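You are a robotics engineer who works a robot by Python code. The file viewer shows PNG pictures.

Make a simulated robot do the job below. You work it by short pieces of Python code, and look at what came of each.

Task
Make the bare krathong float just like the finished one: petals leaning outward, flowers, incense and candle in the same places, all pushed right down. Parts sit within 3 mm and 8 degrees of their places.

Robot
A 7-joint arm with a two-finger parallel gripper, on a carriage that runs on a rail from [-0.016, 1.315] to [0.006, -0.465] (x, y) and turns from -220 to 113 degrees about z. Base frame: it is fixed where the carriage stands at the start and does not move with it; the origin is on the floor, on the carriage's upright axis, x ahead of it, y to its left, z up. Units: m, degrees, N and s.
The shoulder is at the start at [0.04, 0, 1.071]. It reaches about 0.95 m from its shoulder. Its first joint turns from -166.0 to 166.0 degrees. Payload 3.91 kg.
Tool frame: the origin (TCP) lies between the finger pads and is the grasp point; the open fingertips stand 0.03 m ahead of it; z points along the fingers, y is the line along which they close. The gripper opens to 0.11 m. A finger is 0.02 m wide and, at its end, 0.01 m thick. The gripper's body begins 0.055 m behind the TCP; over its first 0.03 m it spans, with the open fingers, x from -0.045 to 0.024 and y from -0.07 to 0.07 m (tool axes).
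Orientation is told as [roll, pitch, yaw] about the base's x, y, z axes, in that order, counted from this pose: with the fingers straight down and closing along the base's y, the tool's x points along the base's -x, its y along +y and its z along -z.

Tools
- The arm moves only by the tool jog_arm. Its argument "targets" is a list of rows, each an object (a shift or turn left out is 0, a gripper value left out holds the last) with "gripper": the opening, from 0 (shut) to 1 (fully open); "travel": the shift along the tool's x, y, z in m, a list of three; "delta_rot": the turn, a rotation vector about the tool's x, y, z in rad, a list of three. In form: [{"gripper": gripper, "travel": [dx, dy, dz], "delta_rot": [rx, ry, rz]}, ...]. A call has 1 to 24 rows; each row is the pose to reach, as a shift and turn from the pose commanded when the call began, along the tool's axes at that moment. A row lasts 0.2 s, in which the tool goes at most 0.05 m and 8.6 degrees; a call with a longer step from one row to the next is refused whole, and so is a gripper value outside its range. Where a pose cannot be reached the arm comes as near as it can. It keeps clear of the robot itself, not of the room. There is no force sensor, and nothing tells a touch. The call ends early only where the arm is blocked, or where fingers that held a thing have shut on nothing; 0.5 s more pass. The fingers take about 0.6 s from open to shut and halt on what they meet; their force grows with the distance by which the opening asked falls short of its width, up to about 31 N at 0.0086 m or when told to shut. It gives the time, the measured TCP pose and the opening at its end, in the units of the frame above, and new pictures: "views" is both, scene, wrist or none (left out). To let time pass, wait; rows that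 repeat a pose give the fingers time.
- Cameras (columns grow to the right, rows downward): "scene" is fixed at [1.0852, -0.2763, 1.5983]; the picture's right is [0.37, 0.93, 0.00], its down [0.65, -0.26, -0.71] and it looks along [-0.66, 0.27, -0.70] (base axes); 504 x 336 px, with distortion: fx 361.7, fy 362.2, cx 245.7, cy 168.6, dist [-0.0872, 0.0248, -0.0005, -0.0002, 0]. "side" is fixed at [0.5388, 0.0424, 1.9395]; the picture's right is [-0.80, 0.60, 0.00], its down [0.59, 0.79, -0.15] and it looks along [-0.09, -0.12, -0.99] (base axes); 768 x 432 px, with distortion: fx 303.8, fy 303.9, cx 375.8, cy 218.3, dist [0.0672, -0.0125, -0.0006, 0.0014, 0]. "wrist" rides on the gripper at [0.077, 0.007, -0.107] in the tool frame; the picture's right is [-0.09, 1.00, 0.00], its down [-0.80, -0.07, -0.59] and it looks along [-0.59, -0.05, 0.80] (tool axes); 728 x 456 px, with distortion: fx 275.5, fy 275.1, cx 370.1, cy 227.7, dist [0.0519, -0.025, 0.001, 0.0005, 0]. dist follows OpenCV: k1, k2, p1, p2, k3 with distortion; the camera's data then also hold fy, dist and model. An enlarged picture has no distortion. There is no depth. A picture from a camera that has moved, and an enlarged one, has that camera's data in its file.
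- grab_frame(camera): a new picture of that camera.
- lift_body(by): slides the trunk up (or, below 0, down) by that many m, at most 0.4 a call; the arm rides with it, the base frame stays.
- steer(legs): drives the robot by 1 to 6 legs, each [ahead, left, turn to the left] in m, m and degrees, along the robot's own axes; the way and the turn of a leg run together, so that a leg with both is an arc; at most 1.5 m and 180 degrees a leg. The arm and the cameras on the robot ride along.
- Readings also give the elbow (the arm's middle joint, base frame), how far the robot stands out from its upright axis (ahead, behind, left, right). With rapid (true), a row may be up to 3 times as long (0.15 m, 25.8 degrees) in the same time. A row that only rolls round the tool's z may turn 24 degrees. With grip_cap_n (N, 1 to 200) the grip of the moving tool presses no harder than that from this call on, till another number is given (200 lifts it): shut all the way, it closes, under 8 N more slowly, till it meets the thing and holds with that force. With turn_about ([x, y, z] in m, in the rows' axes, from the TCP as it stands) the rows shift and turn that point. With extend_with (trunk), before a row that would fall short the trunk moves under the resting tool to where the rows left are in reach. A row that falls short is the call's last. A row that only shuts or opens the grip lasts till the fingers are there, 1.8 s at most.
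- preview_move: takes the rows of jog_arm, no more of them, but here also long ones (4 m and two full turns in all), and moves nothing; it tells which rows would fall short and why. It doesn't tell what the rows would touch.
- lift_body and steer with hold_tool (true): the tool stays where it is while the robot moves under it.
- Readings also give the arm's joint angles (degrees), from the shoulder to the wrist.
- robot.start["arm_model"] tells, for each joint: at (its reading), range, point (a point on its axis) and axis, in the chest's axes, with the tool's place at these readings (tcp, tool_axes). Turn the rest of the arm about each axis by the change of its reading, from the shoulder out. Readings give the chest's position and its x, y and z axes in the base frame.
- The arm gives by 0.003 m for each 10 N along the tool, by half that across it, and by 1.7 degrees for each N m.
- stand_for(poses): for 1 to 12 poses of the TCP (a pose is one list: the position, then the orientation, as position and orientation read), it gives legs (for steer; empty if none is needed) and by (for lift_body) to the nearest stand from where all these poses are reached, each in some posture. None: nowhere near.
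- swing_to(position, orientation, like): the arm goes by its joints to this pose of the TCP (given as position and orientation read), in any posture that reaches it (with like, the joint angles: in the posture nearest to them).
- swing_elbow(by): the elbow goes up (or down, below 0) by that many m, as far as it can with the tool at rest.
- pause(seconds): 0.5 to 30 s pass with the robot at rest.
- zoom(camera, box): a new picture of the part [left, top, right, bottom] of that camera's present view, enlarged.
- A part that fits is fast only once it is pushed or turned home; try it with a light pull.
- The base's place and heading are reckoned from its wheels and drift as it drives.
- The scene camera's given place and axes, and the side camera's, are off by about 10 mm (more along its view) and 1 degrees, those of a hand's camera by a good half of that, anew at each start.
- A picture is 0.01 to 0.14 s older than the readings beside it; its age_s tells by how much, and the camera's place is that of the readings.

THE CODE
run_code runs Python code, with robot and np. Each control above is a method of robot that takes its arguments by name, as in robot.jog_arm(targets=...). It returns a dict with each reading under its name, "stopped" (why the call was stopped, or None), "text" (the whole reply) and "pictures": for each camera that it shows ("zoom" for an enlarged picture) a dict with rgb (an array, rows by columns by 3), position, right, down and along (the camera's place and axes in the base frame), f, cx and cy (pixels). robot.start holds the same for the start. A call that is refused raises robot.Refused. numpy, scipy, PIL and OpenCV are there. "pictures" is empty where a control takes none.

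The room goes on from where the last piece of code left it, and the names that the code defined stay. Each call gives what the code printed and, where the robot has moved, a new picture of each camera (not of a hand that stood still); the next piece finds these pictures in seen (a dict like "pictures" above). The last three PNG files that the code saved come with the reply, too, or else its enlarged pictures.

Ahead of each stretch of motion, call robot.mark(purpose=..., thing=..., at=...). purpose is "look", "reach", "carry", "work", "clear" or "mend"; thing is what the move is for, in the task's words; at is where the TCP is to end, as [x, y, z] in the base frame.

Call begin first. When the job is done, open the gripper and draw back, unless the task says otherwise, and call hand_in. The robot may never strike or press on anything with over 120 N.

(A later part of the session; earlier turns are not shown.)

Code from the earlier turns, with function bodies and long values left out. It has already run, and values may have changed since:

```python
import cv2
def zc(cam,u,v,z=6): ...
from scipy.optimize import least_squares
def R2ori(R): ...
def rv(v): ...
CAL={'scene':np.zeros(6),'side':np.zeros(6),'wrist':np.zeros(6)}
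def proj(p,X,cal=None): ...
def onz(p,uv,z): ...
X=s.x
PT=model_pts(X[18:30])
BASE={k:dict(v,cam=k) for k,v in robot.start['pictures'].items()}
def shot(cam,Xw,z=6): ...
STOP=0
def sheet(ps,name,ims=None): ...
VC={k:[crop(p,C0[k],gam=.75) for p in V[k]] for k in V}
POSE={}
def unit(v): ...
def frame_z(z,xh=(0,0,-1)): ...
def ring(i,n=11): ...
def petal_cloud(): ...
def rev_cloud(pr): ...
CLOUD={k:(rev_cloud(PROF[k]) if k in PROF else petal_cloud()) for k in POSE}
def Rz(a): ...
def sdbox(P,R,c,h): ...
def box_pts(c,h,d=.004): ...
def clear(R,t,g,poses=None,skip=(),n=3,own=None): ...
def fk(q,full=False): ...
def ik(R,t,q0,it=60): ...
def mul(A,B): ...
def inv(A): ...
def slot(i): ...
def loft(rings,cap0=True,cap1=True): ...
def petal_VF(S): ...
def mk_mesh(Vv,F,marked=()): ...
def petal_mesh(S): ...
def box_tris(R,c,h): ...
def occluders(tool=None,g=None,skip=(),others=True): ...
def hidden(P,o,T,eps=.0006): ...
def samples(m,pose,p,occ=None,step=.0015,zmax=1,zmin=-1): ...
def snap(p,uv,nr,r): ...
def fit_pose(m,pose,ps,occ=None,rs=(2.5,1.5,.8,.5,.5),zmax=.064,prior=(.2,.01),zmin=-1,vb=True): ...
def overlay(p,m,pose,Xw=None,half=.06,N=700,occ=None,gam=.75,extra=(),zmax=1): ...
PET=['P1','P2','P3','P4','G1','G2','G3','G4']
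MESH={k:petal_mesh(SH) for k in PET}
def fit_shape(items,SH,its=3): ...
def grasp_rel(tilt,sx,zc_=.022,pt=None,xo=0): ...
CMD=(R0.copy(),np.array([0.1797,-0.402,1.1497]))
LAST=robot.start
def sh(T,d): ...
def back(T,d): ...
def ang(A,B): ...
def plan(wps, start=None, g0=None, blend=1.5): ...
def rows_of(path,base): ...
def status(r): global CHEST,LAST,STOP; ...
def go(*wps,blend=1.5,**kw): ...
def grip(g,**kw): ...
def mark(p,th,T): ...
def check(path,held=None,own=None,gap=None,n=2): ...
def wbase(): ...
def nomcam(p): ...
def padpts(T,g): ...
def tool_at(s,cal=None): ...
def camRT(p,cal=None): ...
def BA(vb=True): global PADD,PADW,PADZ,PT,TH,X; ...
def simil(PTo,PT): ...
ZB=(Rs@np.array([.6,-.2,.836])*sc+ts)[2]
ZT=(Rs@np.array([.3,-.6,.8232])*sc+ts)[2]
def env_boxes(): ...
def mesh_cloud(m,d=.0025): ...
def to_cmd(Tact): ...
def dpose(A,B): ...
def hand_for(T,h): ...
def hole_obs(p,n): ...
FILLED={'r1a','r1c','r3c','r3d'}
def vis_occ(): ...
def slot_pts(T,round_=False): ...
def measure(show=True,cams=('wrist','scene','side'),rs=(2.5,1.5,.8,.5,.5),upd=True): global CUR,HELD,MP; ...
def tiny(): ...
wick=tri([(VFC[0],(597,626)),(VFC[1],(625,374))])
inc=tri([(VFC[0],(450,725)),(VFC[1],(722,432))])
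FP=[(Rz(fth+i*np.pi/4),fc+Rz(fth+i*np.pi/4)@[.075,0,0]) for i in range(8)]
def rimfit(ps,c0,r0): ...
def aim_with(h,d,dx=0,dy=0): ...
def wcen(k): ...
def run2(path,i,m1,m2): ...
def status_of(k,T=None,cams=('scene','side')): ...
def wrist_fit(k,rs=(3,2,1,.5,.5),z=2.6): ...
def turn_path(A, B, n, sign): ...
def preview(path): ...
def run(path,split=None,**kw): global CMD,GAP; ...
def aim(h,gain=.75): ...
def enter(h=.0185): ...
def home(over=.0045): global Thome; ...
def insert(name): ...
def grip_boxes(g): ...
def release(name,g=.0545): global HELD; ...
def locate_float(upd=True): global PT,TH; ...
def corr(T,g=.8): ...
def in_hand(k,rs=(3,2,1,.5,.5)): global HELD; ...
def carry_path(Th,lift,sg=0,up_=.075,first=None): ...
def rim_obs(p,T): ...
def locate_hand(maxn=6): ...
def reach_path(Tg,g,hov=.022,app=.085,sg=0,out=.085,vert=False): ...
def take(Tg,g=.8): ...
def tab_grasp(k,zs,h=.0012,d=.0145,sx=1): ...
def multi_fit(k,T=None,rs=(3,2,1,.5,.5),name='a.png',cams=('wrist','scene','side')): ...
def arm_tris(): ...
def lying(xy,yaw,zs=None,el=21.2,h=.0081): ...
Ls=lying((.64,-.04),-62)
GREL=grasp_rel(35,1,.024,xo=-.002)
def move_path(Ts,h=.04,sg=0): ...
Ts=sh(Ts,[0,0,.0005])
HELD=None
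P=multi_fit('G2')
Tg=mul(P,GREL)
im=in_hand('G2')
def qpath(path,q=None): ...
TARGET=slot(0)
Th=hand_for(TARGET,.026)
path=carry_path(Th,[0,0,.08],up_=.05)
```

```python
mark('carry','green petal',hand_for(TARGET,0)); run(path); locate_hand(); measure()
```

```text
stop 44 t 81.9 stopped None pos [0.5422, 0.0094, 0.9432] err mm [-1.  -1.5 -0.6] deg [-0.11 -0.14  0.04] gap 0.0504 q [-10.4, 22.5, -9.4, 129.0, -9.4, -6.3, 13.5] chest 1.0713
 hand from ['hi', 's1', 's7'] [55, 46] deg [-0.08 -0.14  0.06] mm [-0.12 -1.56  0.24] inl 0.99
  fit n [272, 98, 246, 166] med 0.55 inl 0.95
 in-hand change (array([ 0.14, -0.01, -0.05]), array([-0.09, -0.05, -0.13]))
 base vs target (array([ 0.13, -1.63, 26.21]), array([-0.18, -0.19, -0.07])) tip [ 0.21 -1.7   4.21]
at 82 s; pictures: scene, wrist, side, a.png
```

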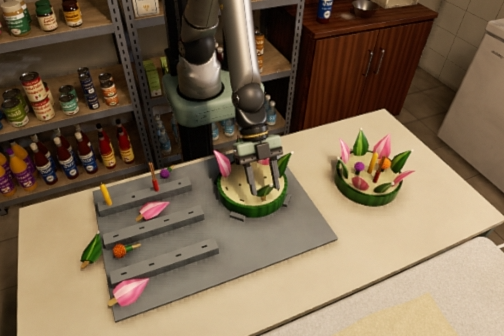

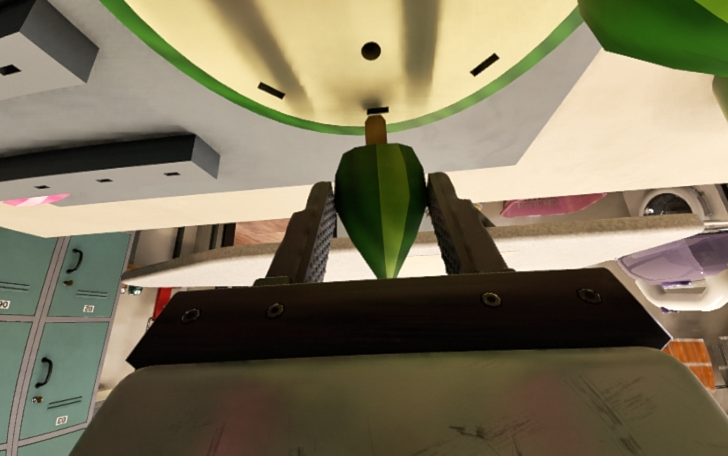

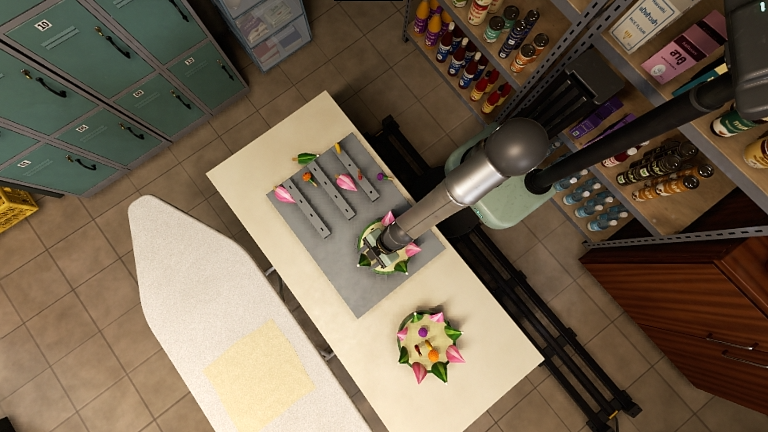

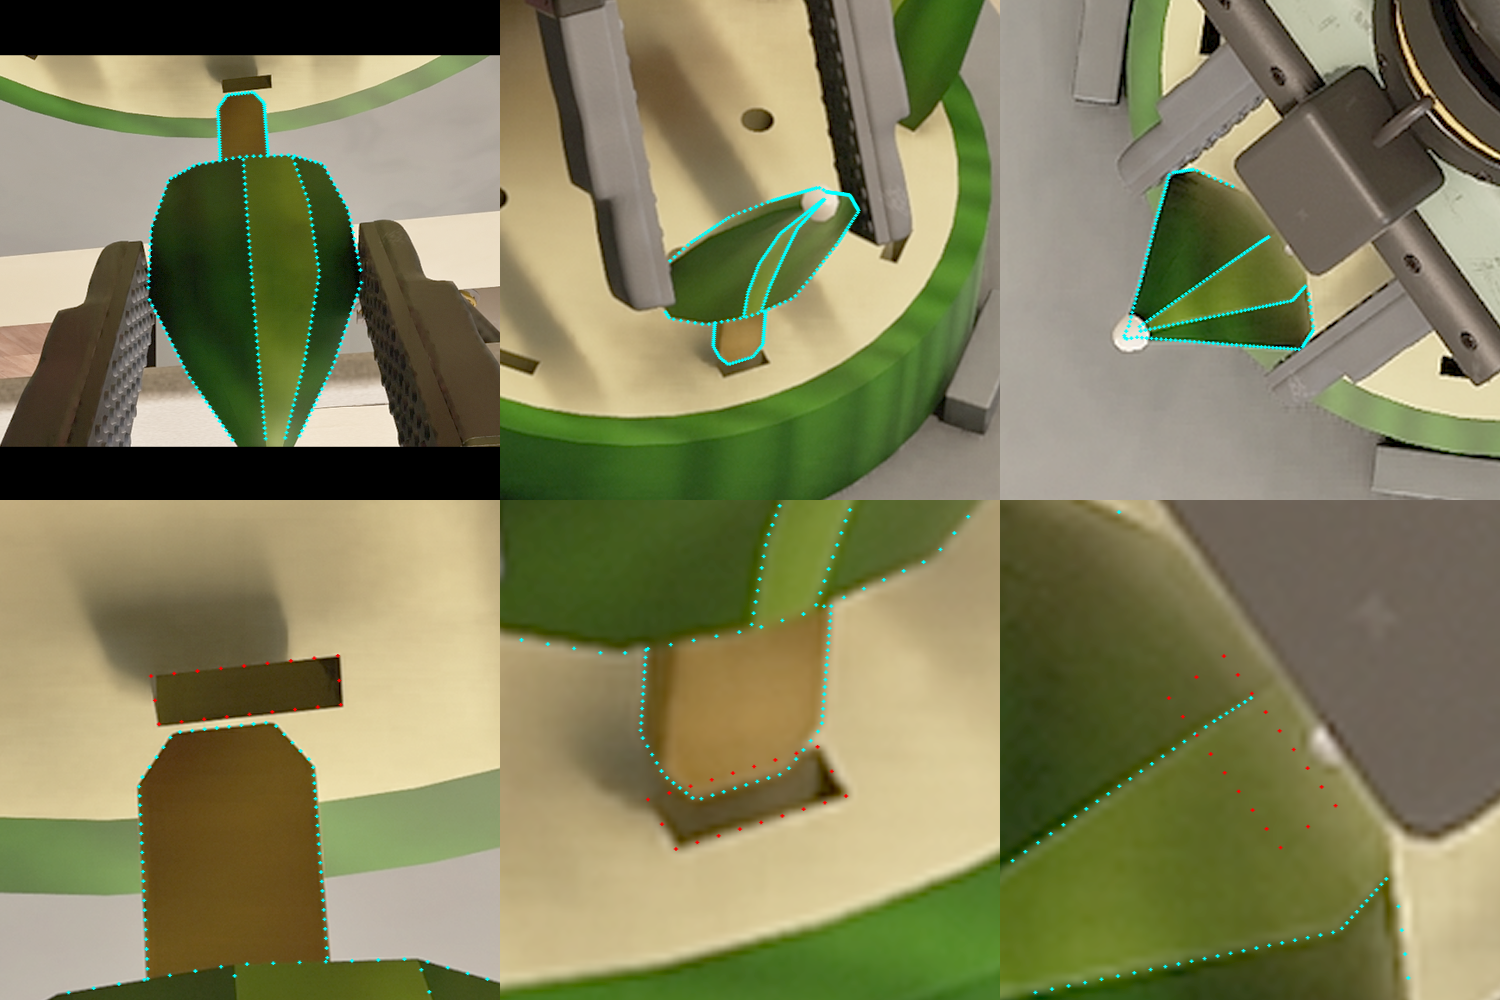

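```python
home.__defaults__=(.003,)
insert('green petal')
```

```text
stop 45 t 83.0 stopped None pos [0.5422, 0.0125, 0.9359] err mm [-1.   0.5 -0.2] deg [-0.12  0.26 -0.02] gap 0.0504 q [-10.2, 23.5, -9.1, 128.9, -9.2, -6.8, 13.7] chest 1.0713
 hand from ['hi', 's1', 's7'] [58, 45] deg [-0.19 -0.18 -0.01] mm [-0.53 -1.3   0.35] inl 0.99
  fit n [256, 90, 226, 165] med 0.61 inl 0.92
 in-hand change (array([ 0.01, -0.  , -0.02]), array([-0.01, -0.08, -0.01]))
 base vs target (array([-0.34, -0.14, 18.6 ]), array([-0.11, -0.11, -0.08])) tip [-0.3  -0.18 -3.4 ]
stop 46 t 84.0 stopped None pos [0.5445, 0.0121, 0.917] err mm [1.  0.1 2.5] deg [-0.07 -0.25  0.01] gap 0.0504 q [-10.3, 26.4, -9.3, 128.9, -8.8, -9.9, 13.6] chest 1.0714
 hand from ['hi', 's1', 's7', 's6'] [50, 36] deg [3.22 0.74 2.89] mm [ 6.67 -2.39 -2.13] inl 0.6
  fit n [172, 48, 70, 39] med 0.54 inl 0.81
 in-hand change (array([-0.12, -0.02, -0.38]), array([-0.08,  0.04, -0.13]))
 base vs target (array([ 6.13,  1.9 , -5.9 ]), array([3.32, 0.98, 2.77])) tip [  5.73   3.16 -27.86]
at 84 s; pictures: scene, wrist, side, a.png
```

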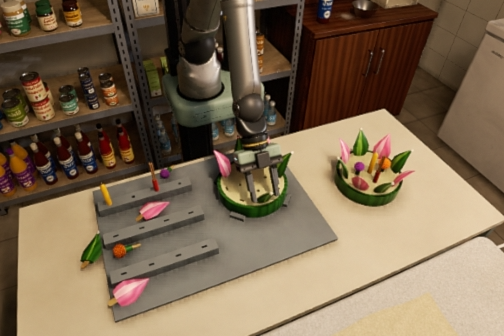

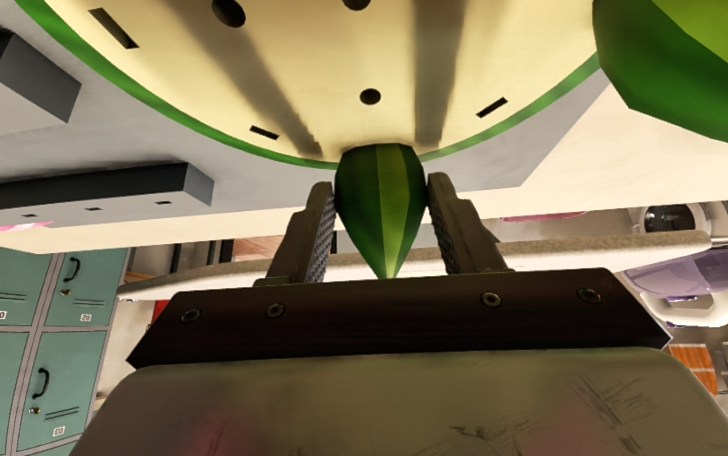

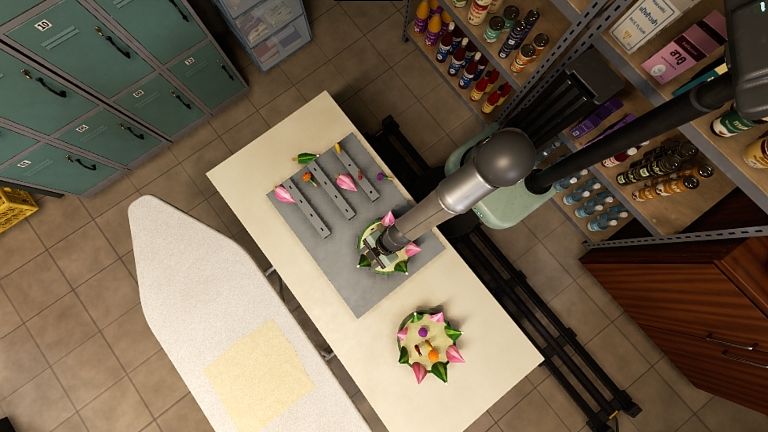

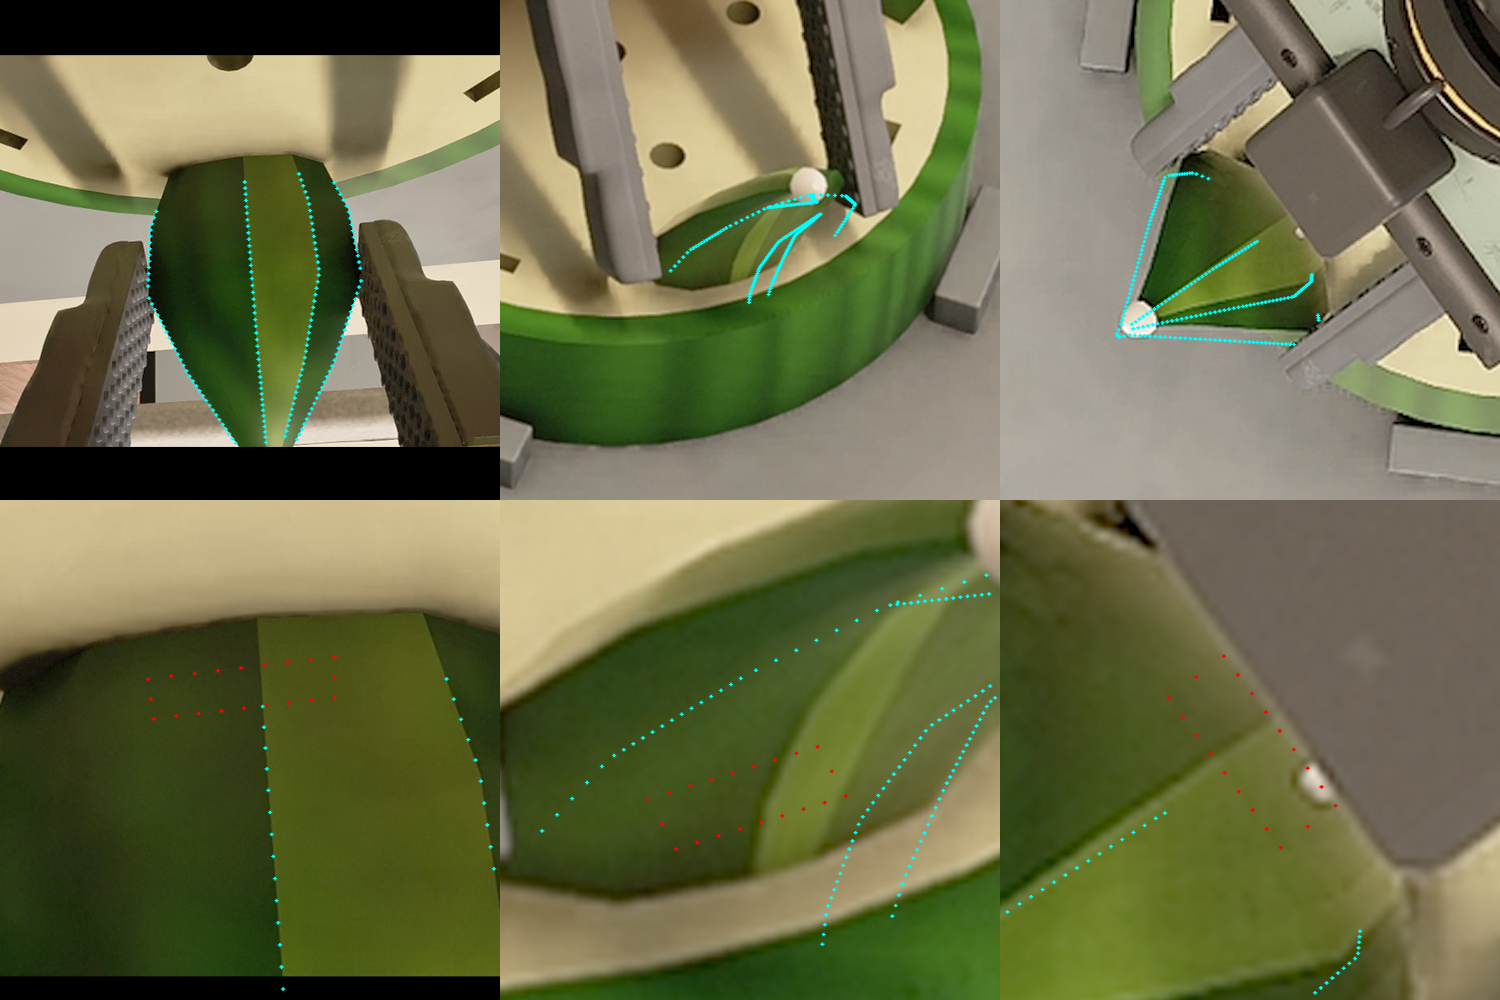

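```python
def rim_obs(p,T,rad=1.2):
    a=np.linspace(0,2*np.pi,240,endpoint=False); U=np.c_[np.cos(a),np.sin(a),0*a]; C=PT['c']+[0,0,.0002]; P=C+.087*U
    R,o=camRT(p); uv=proj(p,P); H,W=p['rgb'].shape[:2]
    ok=(((P-o)@R)[:,2]>.03)&(uv[:,0]>15)&(uv[:,0]<W-15)&(uv[:,1]>15)&(uv[:,1]<H-15)
    if ok.sum()==0: return None
    ok[ok]=~(hidden(P[ok]+.004*U[ok],o,T)|hidden(P[ok]-.004*U[ok],o,T))
    if ok.sum()==0: return None
    tg=proj(p,P+1e-4*np.cross([0,0,1],U))-uv; nr=np.c_[-tg[:,1],tg[:,0]]; nr/=np.linalg.norm(nr,axis=1)[:,None]
    k=p['f']/np.median(((P[ok]-o)@R)[:,2])/1000
    q,g=snap(p,uv[ok],nr[ok],rad*k); return p,P[ok][g],q[g],nr[ok][g]
def locate_hand(maxn=6):
    e=np.array(LAST['position'])-CMD[1]; x0=np.r_[0,0,0,e*.9+[0,-.0006,0]]; CAL[STOP]=x0
    wb=wbase(); R,o=camRT(wb); T=vis_occ(); new=[]; near=np.linalg.norm((CMD[1]-PT['c'])[:2])<.11
    for n in sorted(PT,key=lambda n:np.linalg.norm(PT[n]-CMD[1])):
        if n in FILLED or len(new)>=maxn or (near and n[0]=='r'): continue
        Y=(PT[n]-o)@R
        if Y[2]<.03 or abs(Y[0]/Y[2])>1.25 or abs(Y[1]/Y[2])>.8: continue
        if hidden(PT[n]+np.array([[0,0,.0005],[.005,0,.0005],[-.005,0,.0005],[0,.005,.0005],[0,-.005,.0005]]),o,T).any(): continue
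        p=shot('wrist',PT[n],4); r=hole_obs(p,n)
        if r is not None: new.append((n,p,r[0]))
    rims=[]
    def f(x):
        cal=dict(CAL); cal[STOP]=x
        return np.concatenate([(proj(p,PT[n],cal)-b)/.3 for n,p,b in new]+[((proj(p,P,cal)-q)*nr).sum(1)/.8 for p,P,q,nr in rims]+[(x-x0)/np.array([.003]*3+[.001]*3)])
    s=least_squares(f,x0,loss='soft_l1'); CAL[STOP]=s.x
    if np.linalg.norm((CMD[1]-PT['c'])[:2])<.25 and len(new)<3:
        for u in (200,530):
            p=zc('wrist',u,110,2); p['stop']=STOP; r=rim_obs(p,T,1.2 if new else 2.5)
            if r is not None and len(r[1])>3: rims.append(r)
        s=least_squares(f,s.x,loss='soft_l1'); s=least_squares(f,s.x,loss='cauchy'); CAL[STOP]=s.x
    print(' hand from',[n for n,_,_ in new],[len(r[1]) for r in rims],'deg',np.degrees(s.x[:3]).round(2),'mm',(s.x[3:]*1000).round(2),'inl',(abs(s.fun)<1.5).mean().round(2))
locate_hand(); measure()
POSE['G2']=slot(0); FILLED.add('s0')
# options for the green petal on the table
R,t=POSE['G1']; Vw=MESH['G1']['V']@R.T+t
for i in range(5): print(i,((Vw[9*i:9*i+9,2]-ZT)*1000).round(1),Vw[9*i+5].round(4))
print(((Vw[45:,2]-ZT)*1000).round(1)); print('board edge y',(env_boxes()['board'][1]-Rz(X[27])@[0,.279,0]), onz(VC['G1'][0],(300,542),ZB),onz(VC['G1'][0],(650,287),ZB))
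```

```text
hand from ['hi', 's1', 's7', 's6'] [] deg [-0.19  0.02 -0.15] mm [ 1.19 -1.61  3.13] inl 1.0
  fit n [208, 80, 189, 149] med 0.64 inl 0.91
 in-hand change (array([-0.89,  0.03,  0.65]), array([0.06, 1.57, 0.01]))
 base vs target (array([ 0.42, -0.4 ,  0.03]), array([-0.03,  1.8 , -0.26])) tip [ -0.28  -0.41 -21.96]
0 [ 5.6 11.3 13.9 14.6 14.7 11.1  5.3  2.4  1.9] [ 0.5462 -0.432   0.8311]
1 [ 3.4  9.7 12.8 13.6 14.  10.4  3.9  0.5 -0.2] [ 0.5384 -0.4213  0.8303]
2 [ 3.4  9.8 13.  13.9 14.4 10.9  4.4  0.8 -0.2] [ 0.525  -0.4111  0.8309]
3 [ 8.  12.8 15.1 15.7 16.  13.2  8.4  5.8  5.3] [ 0.5036 -0.4081  0.8332]
4 [20.6 22.  22.5 22.5 22.3 21.  19.5 19.1 19.3] [ 0.4677 -0.4078  0.8409]
[16.  16.9 13.1 12.2 14.5 16.2 12.5 10.8  9.3 11.   7.3  5.6]
board edge y [ 0.5122 -0.4079  0.8269] [ 0.5398 -0.4079  0.8329] [ 0.4645 -0.4087  0.8329]
at 84 s; pictures: a.png
```

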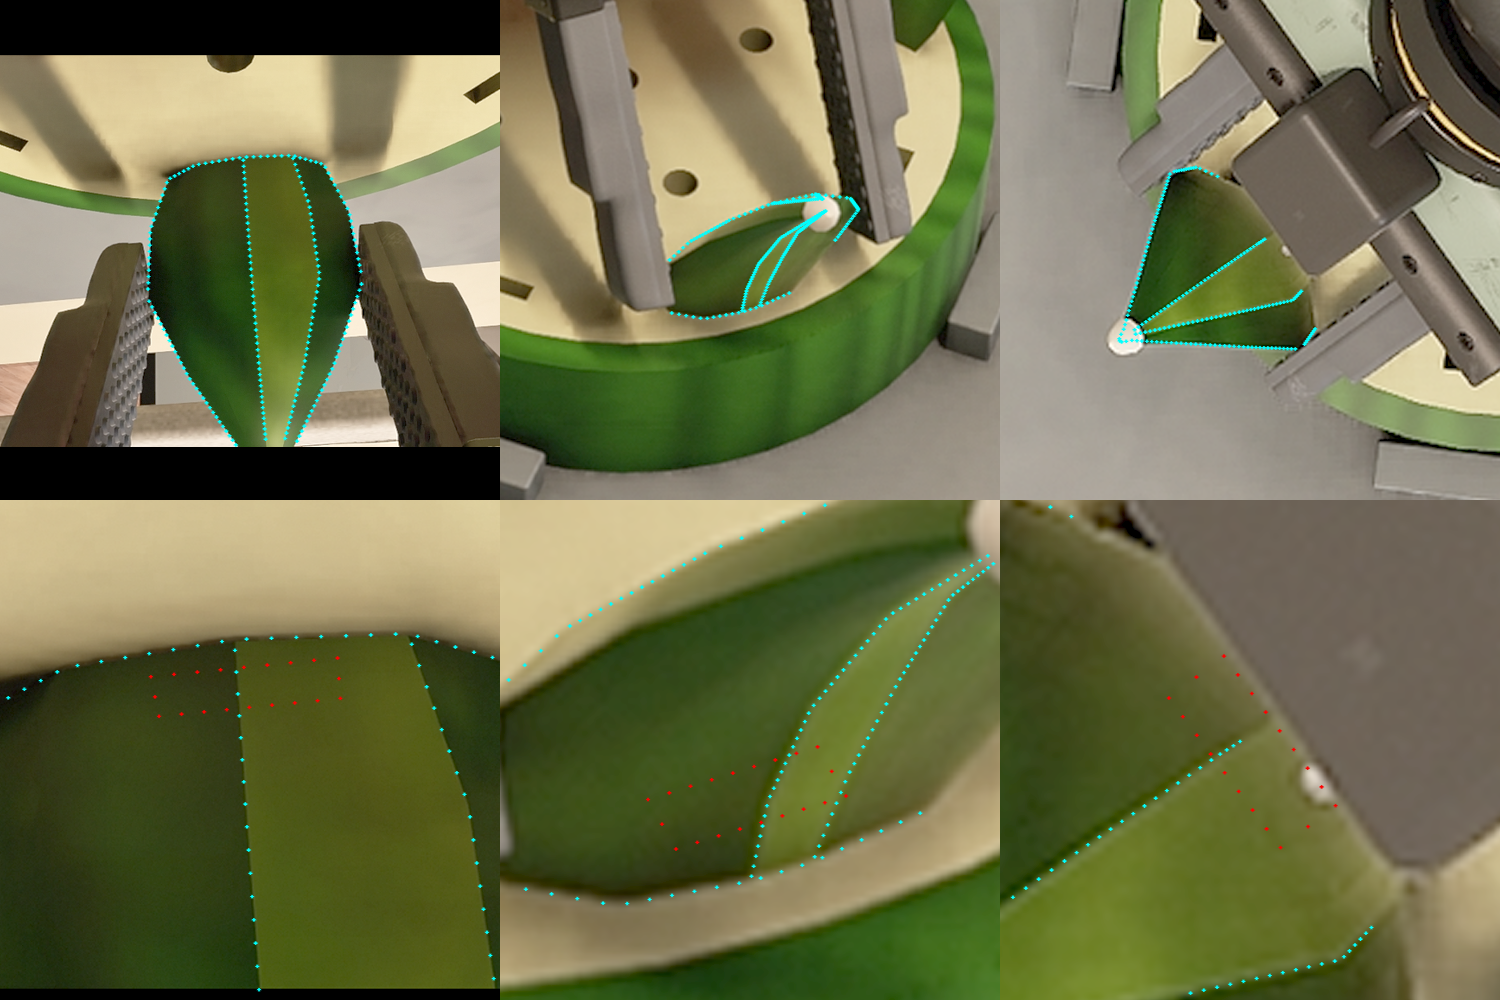

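```python
R,t=POSE['G1']; yw=np.arctan2(R[1,2],R[0,2]); RB=X[27]
L1=(Rz(np.pi/2+RB-yw)@R,PT['r2a']+Rz(RB)@[.004,.005,t[2]-ZT]); print(L1)
Vw=MESH['G1']['V']@L1[0].T+L1[1]; print(((Vw[[16,17,25,26,18,23]]-PT['r2a'])*1000).round(1))
Tt=tab_grasp('G1',ZT,h=.004,d=.0145); Hrel=mul(inv(Tt),POSE['G1']); Ts=mul(L1,inv(Hrel))
print(clear(*Tt,.026),clear(*Ts,.03,skip=['G1']))
def seg(A,B,sg=0,n=12): return [(R,t,.05) for R,t in turn_path(A,B,n,sg)]
for tilt in (-50,-58):
    G=grasp_rel(tilt,-1,.021); Tg=mul(L1,G); Tp=mul(slot(6),G)
    print(tilt,clear(*Tg,.064,skip=['G1']),clear(*Tp,.055,skip=['G1'],n=6))
    q=np.array(LAST['joint angles']); A=sh(CMD,[0,0,.08])
    for B in (sh(Tt,[0,0,.1]),Tt,Ts,Tg,sh(Tp,[0,0,.06]),Tp):
        Q=qpath(seg(A,B),q); q=Q[-1]; A=B; print(q.round(0),round(ik(*B,q)[1],4),abs(np.diff(Q,axis=0)).max().round(0),fk(q,True)[2][[3,5]].round(2).tolist())
```

```text
(array([[-0.1536,  0.9881, -0.0094],
       [ 0.2804,  0.0528,  0.9584],
       [ 0.9475,  0.1445, -0.2852]]), array([ 0.513 , -0.3619,  0.8665]))
[[  4.5  15.4   0.5]
 [-10.   15.   -0.2]
 [  3.6  32.1   0.8]
 [-12.1  31.6  -0.2]
 [-23.2  32.6   3.4]
 [ 28.3  35.3  10.9]]
[(3.1, 'tip+', 'G1'), (3.7, 'tip-', 'G1'), (4.0, 'tip+', 'table')] [(1.9, 'tip-', 'OR'), (4.0, 'tip+', 'rack2'), (5.7, 'tip-', 'rack2')]
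-50 [(9.9, 'tip+', 'rack2'), (10.9, 'box', 'rack2'), (11.6, 'tip-', 'OR')] [(1.3, 'tip+', 'P4'), (14.6, 'tip+', 'float'), (14.6, 'tip-', 'float'), (14.9, 'fin+', 'P4'), (33.7, 'fin-', 'float'), (33.7, 'fin+', 'float')]
[  68.   72.   70.   56.  -64.   85. -163.] 0.0 52.0 [[0.21, -0.32, 1.18], [0.55, -0.46, 1.16]]
[  68.   79.   67.   58.  -68.   77. -161.] 0.0 1.0 [[0.21, -0.33, 1.13], [0.55, -0.46, 1.06]]
[ 74.  66.  63.  83. -61.  69. -93.] 0.0 6.0 [[0.17, -0.33, 1.21], [0.51, -0.38, 1.1]]
[  50.   55.   39.  113. -114.   76.  -25.] 0.0 7.0 [[0.27, -0.23, 1.27], [0.48, -0.15, 0.99]]
[ 81.  76.  84. 107. -28.  65. -81.] 0.0 9.0 [[0.14, -0.36, 1.16], [0.47, -0.24, 1.11]]
[ 80.  81.  79. 107. -33.  62. -84.] 0.0 0.0 [[0.14, -0.36, 1.13], [0.47, -0.24, 1.05]]
-58 [(10.0, 'tip+', 'rack2'), (12.1, 'tip-', 'OR'), (12.7, 'tip+', 'board')] [(1.3, 'tip+', 'P4'), (14.8, 'tip+', 'float'), (14.8, 'tip-', 'float'), (16.7, 'fin+', 'P4'), (19.5, 'cam', 'rack2'), (31.1, 'fin-', 'float')]
[  68.   72.   70.   56.  -64.   85. -163.] 0.0 52.0 [[0.21, -0.32, 1.18], [0.55, -0.46, 1.16]]
[  68.   79.   67.   58.  -68.   77. -161.] 0.0 1.0 [[0.21, -0.33, 1.13], [0.55, -0.46, 1.06]]
[ 74.  66.  63.  83. -61.  69. -93.] 0.0 6.0 [[0.17, -0.33, 1.21], [0.51, -0.38, 1.1]]
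[  54.   53.   43.  112. -110.   68.  -30.] 0.0 6.0 [[0.25, -0.25, 1.28], [0.48, -0.16, 1.01]]
[ 82.  81.  84. 106. -24.  66. -85.] 0.0 10.0 [[0.13, -0.37, 1.13], [0.47, -0.26, 1.08]]
[ 81.  86.  79. 105. -28.  64. -88.] 0.0 0.0 [[0.14, -0.37, 1.09], [0.47, -0.26, 1.02]]
at 84 s; pictures: none, as the robot has not moved
```

```python
def arm_clear(q,skip=()):
    ps=fk(q,True)[2]; L=np.vstack([np.linspace(ps[3],ps[4],8),np.linspace(ps[4],ps[5],20)]); out=[(L[:,2].min()-ZB-.08,'board')]
    for k,(R,t) in POSE.items():
        if k in skip: continue
        W=CLOUD[k][::7]@R.T+t; out.append((np.linalg.norm(W[:,None]-L[None],axis=2).min()-.055,k))
    W=np.vstack([CLOUD['P1'][::20]@R.T+t for R,t in FP]+[inc[0],wick[0]]); out.append((np.linalg.norm(W[:,None]-L[None],axis=2).min()-.055,'model'))
    d,k=min(out); return round(float(d)*1000),k
L1=(L1[0],PT['r3b']+Rz(RB)@[.004,.025,POSE['G1'][1][2]-ZT])
Tt=tab_grasp('G1',ZT,h=.004,d=.0145,sx=-1); Hrel=mul(inv(Tt),POSE['G1']); Ts=mul(L1,inv(Hrel))
print(clear(*Tt,.026),clear(*Ts,.03,skip=['G1']))
for tilt in (-58,-64):
    G=grasp_rel(tilt,1,.021); Tg=mul(L1,G); Tp=mul(slot(6),G)
    print(tilt,clear(*Tg,.064,skip=['G1'],n=5),clear(*Tp,.055,skip=['G1'],n=6))
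    q=np.array(LAST['joint angles']); A=sh(CMD,[0,0,.08])
    for B in (sh(Tt,[0,0,.1]),Tt,Ts,Tg,sh(Tp,[0,0,.06]),Tp):
        Q=qpath(seg(A,B),q); q=Q[-1]; A=B; print(q.round(0),round(ik(*B,q)[1],4),abs(np.diff(Q,axis=0)).max().round(0),fk(q,True)[2][[3,5]].round(2).tolist(),arm_clear(q,['G1']))
```

```text
[(3.1, 'tip-', 'G1'), (3.7, 'tip+', 'G1'), (4.0, 'tip+', 'table')] [(4.0, 'tip-', 'rack3'), (5.1, 'tip+', 'rack3'), (29.0, 'tip+', 'board')]
-58 [(11.0, 'tip-', 'rack3'), (12.7, 'tip-', 'board'), (16.0, 'fin-', 'rack3'), (19.5, 'tip+', 'rack3'), (22.8, 'fin+', 'rack3')] [(1.3, 'tip-', 'P4'), (14.8, 'tip+', 'float'), (14.8, 'tip-', 'float'), (16.7, 'fin-', 'P4'), (31.1, 'fin+', 'float'), (31.1, 'fin-', 'float')]
[44. 56.  5. 56. -5. 69. -6.] 0.0 16.0 [[0.28, -0.23, 1.26], [0.55, -0.46, 1.16]] (213, 'CA')
[44. 63.  5. 58. -5. 59. -6.] 0.0 1.0 [[0.3, -0.25, 1.21], [0.55, -0.46, 1.06]] (137, 'CA')
[22. 54. -7. 69.  7. 57. 59.] 0.0 5.0 [[0.34, -0.13, 1.26], [0.62, -0.29, 1.1]] (184, 'board')
[-25.  64. -49.  94. -14.  24. 104.] 0.0 5.0 [[0.37, 0.12, 1.22], [0.59, -0.08, 1.01]] (56, 'G2')
[ 44.  39.  17. 106.  40.  75.  37.] 0.0 9.0 [[0.24, -0.18, 1.34], [0.47, -0.26, 1.08]] (89, 'IN')
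[ 43.  46.  16. 105.  40.  70.  33.] 0.0 1.0 [[0.26, -0.2, 1.31], [0.47, -0.26, 1.02]] (43, 'IN')
-64 [(11.1, 'tip-', 'rack3'), (12.8, 'tip-', 'board'), (17.2, 'fin-', 'rack3'), (19.5, 'tip+', 'rack3'), (23.5, 'tip+', 'board')] [(1.2, 'tip-', 'P4'), (15.1, 'tip+', 'float'), (15.1, 'tip-', 'float'), (18.2, 'fin-', 'P4'), (29.1, 'fin+', 'float'), (29.1, 'fin-', 'float')]
[44. 56.  5. 56. -5. 69. -6.] 0.0 16.0 [[0.28, -0.23, 1.26], [0.55, -0.46, 1.16]] (213, 'CA')
[44. 63.  5. 58. -5. 59. -6.] 0.0 1.0 [[0.3, -0.25, 1.21], [0.55, -0.46, 1.06]] (137, 'CA')
[22. 54. -7. 69.  7. 57. 59.] 0.0 5.0 [[0.34, -0.13, 1.26], [0.62, -0.29, 1.1]] (184, 'board')
[-20.  59. -44.  94. -12.  24.  99.] 0.0 4.0 [[0.37, 0.09, 1.25], [0.59, -0.1, 1.03]] (81, 'G2')
[ 47.  43.  19. 104.  41.  78.  36.] 0.0 9.0 [[0.24, -0.2, 1.33], [0.47, -0.27, 1.06]] (74, 'IN')
[ 46.  50.  18. 103.  40.  73.  32.] 0.0 1.0 [[0.27, -0.22, 1.29], [0.47, -0.27, 1.0]] (35, 'IN')
at 84 s; pictures: none, as the robot has not moved
```

```python
L1=(L1[0],PT['r3b']+Rz(RB)@[.004,.018,POSE['G1'][1][2]-ZT])
_check=check
def check(path,held=None,**kw):
    _check(path,held,**kw); Q=qpath(path); print('   arm',min(arm_clear(q,[held[0]] if held else ()) for q in Q[1:]),'max dq',abs(np.diff(Q,axis=0)).max().round(0))
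release('green petal',.06)
Tg=Tt; path=reach_path(sh(Tg,[0,.001,0]),.026,hov=.022,app=.09,out=.06); check(path); preview(path)
mark('reach','green petal',Tg); run(path)
def survey(ks):
    locate_float(); ims=[]
    for k in ks:
        POSE[k]=PLACE(k)
    for k in ks:
        T=POSE[k]; c=T[1]+T[0]@[.005,0,.025]; ps=[shot(cm,c) for cm in('scene','side')]; occ=np.vstack([occluders(tool_at(STOP),LAST['finger_gap'],skip=[k]),arm_tris()])
        P=fit_pose(MESH[k],T,ps,occ,zmax=.064 if k in PET else 1,zmin=.001); print(k,'vs place',dpose(P,T))
WHERE={'G3':2,'G4':4,'P2':3,'P4':5,'G2':0,'G1':6}
def PLACE(k): return slot(WHERE[k]) if k in PET else (POSE[k][0],PT[WHERE[k]].copy())
survey(['G3','G4','P2','P4','G2'])
locate_hand(); P=multi_fit('G1')
```

```text
stop 47 t 84.7 stopped None pos [0.5445, 0.012, 0.917] err mm [1.  0.  0.4] deg [-0.07 -0.25  0.01] gap 0.0595 q [-10.4, 26.3, -9.4, 129.0, -8.8, -9.8, 13.6] chest 1.0712
rows 17 ik err 0.0 q [45. 61.  7. 59. -7. 61. -5.] [((2.6, 0), ('tip-', 'G2')), ((5.2, 0), ('tip+', 'G2')), ((12.9, 16), ('tip+', 'G1')), ((13.0, 16), ('tip-', 'G1')), ((17.8, 0), ('fin-', 'G2'))]
   arm (102, 'G4') max dq 12.0
every row is in reach
stop 48 t 88.6 stopped None pos [0.548, -0.4549, 0.8758] err mm [-0.6  0.3 -0.2] deg [-0.06 -0.08 -0.15] gap 0.0274 q [43.6, 60.7, 3.6, 58.7, -3.5, 60.6, -6.8] chest 1.0713
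float shift mm [-0.11  0.87] deg -0.69 n 14 maxres 2.7
  fit n [180, 179] med 0.45 inl 0.97
G3 vs place (array([ 0.23, -0.48, -0.05]), array([ 0.01,  1.16, -2.65]))
  fit n [186, 188] med 0.38 inl 0.98
G4 vs place (array([ 0.37, -0.45, -0.02]), array([ 0.06,  0.96, -2.35]))
  fit n [189, 188] med 0.35 inl 0.98
P2 vs place (array([ 0.65, -0.46,  0.06]), array([-0.13,  2.47,  0.16]))
  fit n [196, 189] med 0.4 inl 0.99
P4 vs place (array([-0.08,  0.44,  0.17]), array([-0.03,  0.64,  0.34]))
  fit n [187, 193] med 0.51 inl 0.92
G2 vs place (array([ 0.51, -0.44,  0.18]), array([0.1 , 2.38, 0.02]))
 hand from ['r3a'] [] deg [-0.02  0.01 -0.03] mm [-0.58 -1.95 -0.49] inl 0.88
  fit n [38, 12, 55] med 1.92 inl 0.53
G1 vs expected (world mm) [ 0.2409  0.7078 -0.484 ] [-1.98  1.27 -4.05] y [0.5118 0.8302 0.2207] z [-0.7903  0.5558 -0.2579]
at 89 s; pictures: scene, wrist, side, a.png
```

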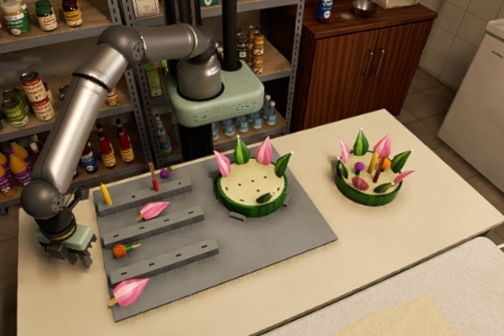

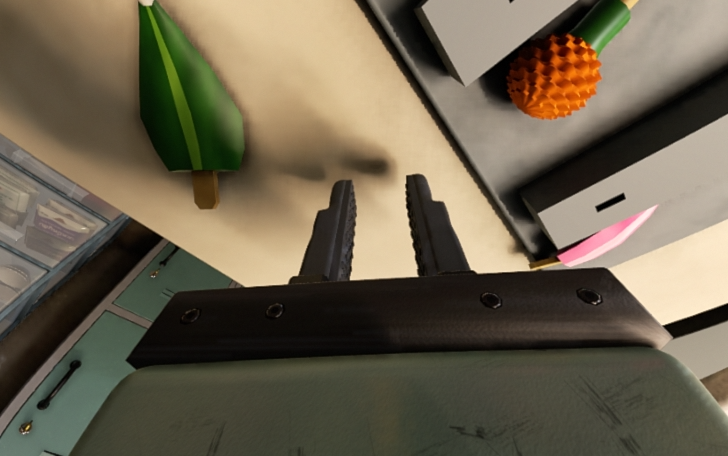

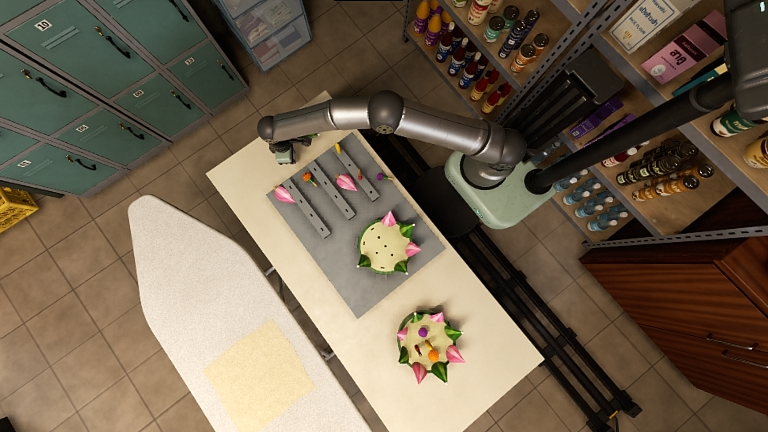

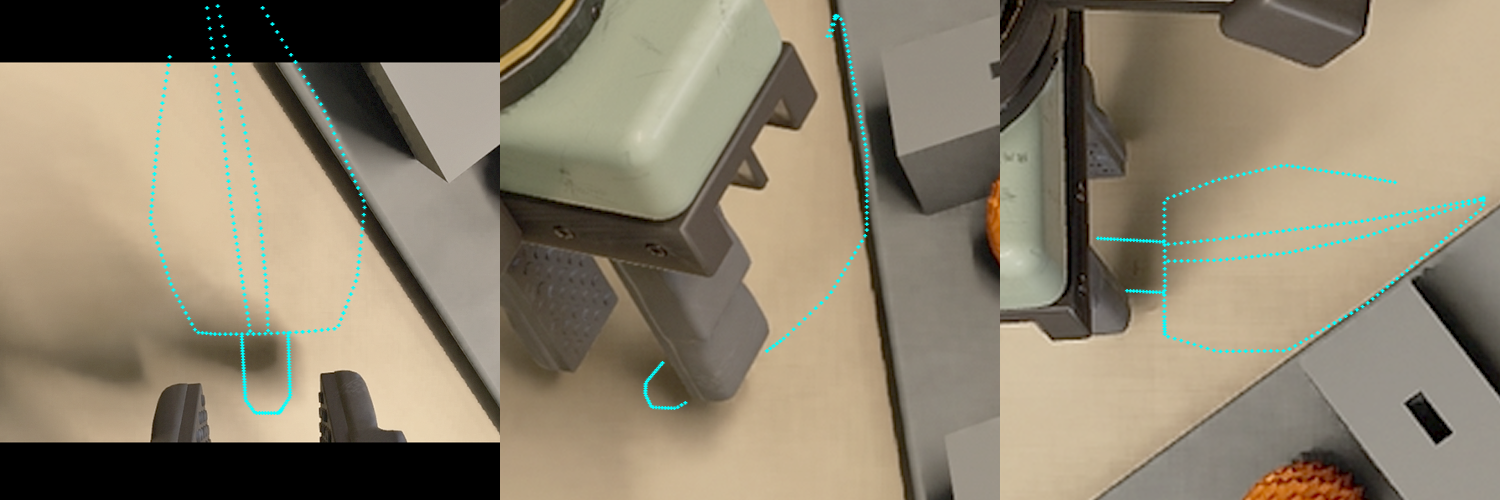

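```python
wb=BASE['wrist']
def rawray(p,uv):
    K=np.array([[p['f'],0,p['cx']],[0,p['fy'],p['cy']],[0,0,1.]]); x=cv2.undistortPoints(np.array([[uv]],float),K,np.array(p['dist'],float)).ravel(); R,t=camRT(p); return t,R@unit([x[0],x[1],1])
def rawz(p,uv,z): t,d=rawray(p,uv); return t+d*(z-t[2])/d[2]
b=rawz(wb,(199,170),ZT+.0146); tp=rawz(wb,(147,0),ZT+.022); print(b,tp,np.degrees(np.arctan2(*(tp-b)[[1,0]])))
R,t=POSE['G1']; R2=Rz(np.arctan2(*(tp-b)[[1,0]])-np.radians(151))@R; G1old=POSE['G1']
P=multi_fit('G1',(R2,b-R2@[.0063,0,0]),rs=(4,3,2,1,.5,.5)); print(P[1],P[1]-t,dpose(P,G1old))
for k in ('P1','P3'): multi_fit(k,name=k+'.png',cams=('scene','side'))
```

```text
[ 0.477  -0.5327  0.8346] [ 0.4259 -0.477   0.842 ] 132.51102873949216
  fit n [254, 26] med 0.3 inl 0.92
G1 vs expected (world mm) [0.1855 2.5006 5.7435] [ 14.7  -13.89   7.21] y [ 0.6259  0.7764 -0.0741] z [-0.6906  0.5075 -0.5153]
[ 0.479  -0.5311  0.8344] [-0.0575 -0.0828  0.006 ] (array([ 21.64, -98.66,   0.67]), array([ -2.26, -14.56,  14.76]))
  fit n [268, 279] med 0.34 inl 0.95
P1 vs expected (world mm) [-0.0261  0.0186  0.0622] [-0.03  0.02 -0.07] y [-0.9564 -0.2919  0.008 ] z [-0.2693  0.8925  0.3617]
  fit n [259, 254] med 0.51 inl 0.96
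P3 vs expected (world mm) [-0.0448  0.0667 -0.0842] [0.05 0.07 0.04] y [-0.8424 -0.2574  0.4733] z [-0.1197  0.946   0.3014]
at 89 s; pictures: a.png, P1.png, P3.png
```

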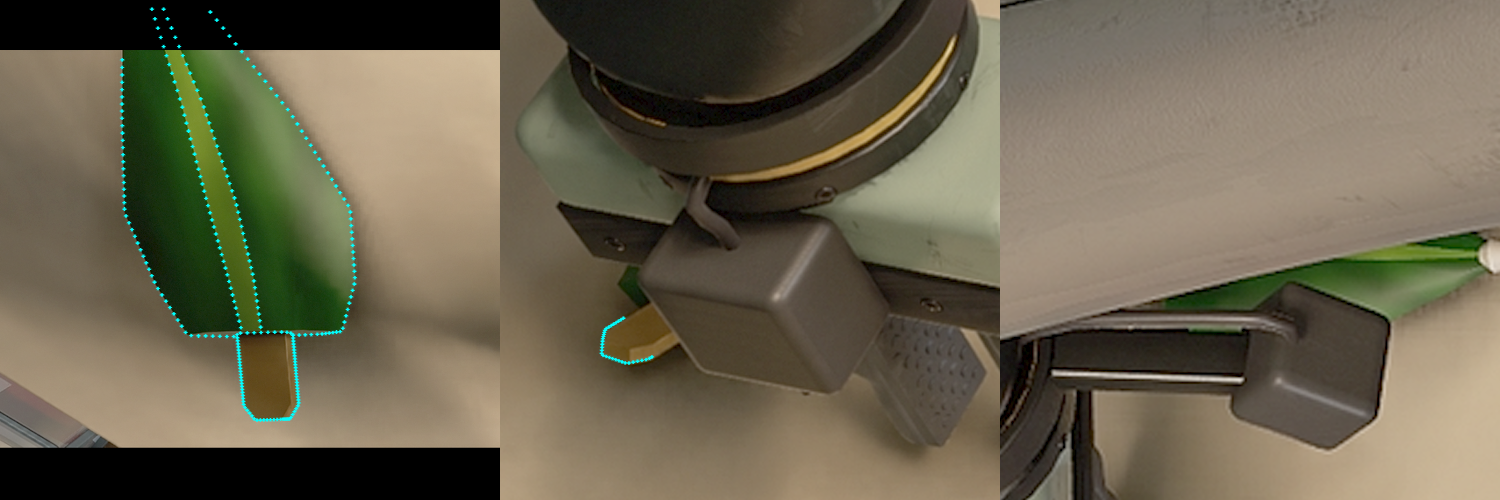

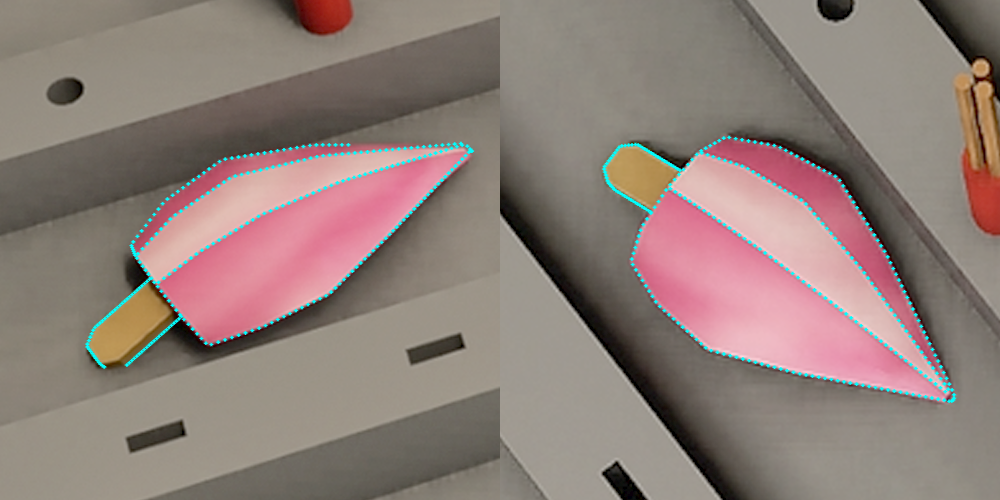

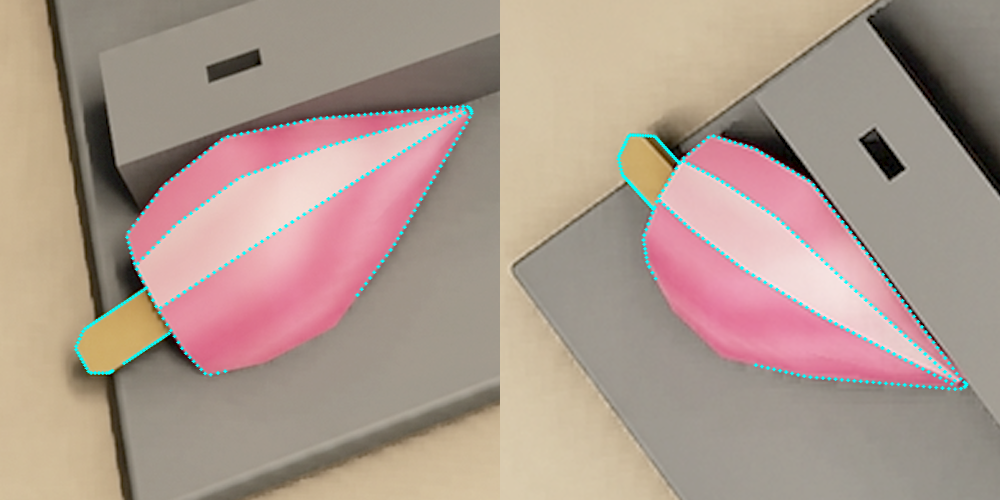

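```python
POSE['G1']=P; R,t=P; Vw=MESH['G1']['V']@R.T+t
for i in range(5): print(i,((Vw[9*i:9*i+9,2]-ZT)*1000).round(1))
Tg=tab_grasp('G1',ZT,h=.0115,d=.0155,sx=-1); print(clear(*Tg,.028))
H=back(Tg,.022); path=plan([(sh(CMD,[-.015,-.02,.022]),None,.12),(sh(H,[0,0,.015]),.028,.15),(H,None,.06)]); check(path)
mark('reach','green petal',Tg); run(path); locate_hand(); P=multi_fit('G1')
```

```text
0 [15.8 19.4 19.9 19.6 17.7 13.   9.3  9.  11. ]
1 [11.7 15.5 15.9 15.4 13.3  8.2  4.3  4.2  6.5]
2 [ 8.  11.7 12.  11.5  9.4  4.1  0.4  0.4  2.7]
3 [5.9 8.8 9.  8.7 7.1 3.2 0.3 0.2 1.9]
4 [6.9 8.1 8.4 8.3 8.  6.7 5.5 5.2 5.6]
[(3.3, 'tip+', 'G1'), (4.1, 'tip-', 'G1'), (11.5, 'tip+', 'table')]
rows 7 ik err 0.0 q [ 51.  65.   3.  49.  -3.  66. -13.] [((11.3, 6), ('tip-', 'G1')), ((11.7, 6), ('tip+', 'G1')), ((31.1, 0), ('tip+', 'table')), ((31.1, 0), ('tip-', 'table')), ((32.3, 0), ('tip+', 'board'))]
   arm (156, 'CA') max dq 3.0
stop 49 t 90.2 stopped None pos [0.4917, -0.5403, 0.8843] err mm [ 0.2 -0.1  0.8] deg [ 0.16 -0.12  0.31] gap 0.0274 q [51.3, 64.8, 2.9, 49.0, -2.7, 66.3, -13.0] chest 1.0713
 hand from [] [] deg [0. 0. 0.] mm [ 0.16 -0.66  0.74] inl 1.0
  fit n [253, 168, 247] med 1.11 inl 0.73
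G1 vs expected (world mm) [-0.3913  0.7165 -0.5594] [-0.42  0.86  0.44] y [ 0.6337  0.7698 -0.077 ] z [-0.6913  0.5188 -0.5029]
at 90 s; pictures: scene, wrist, side, a.png
```

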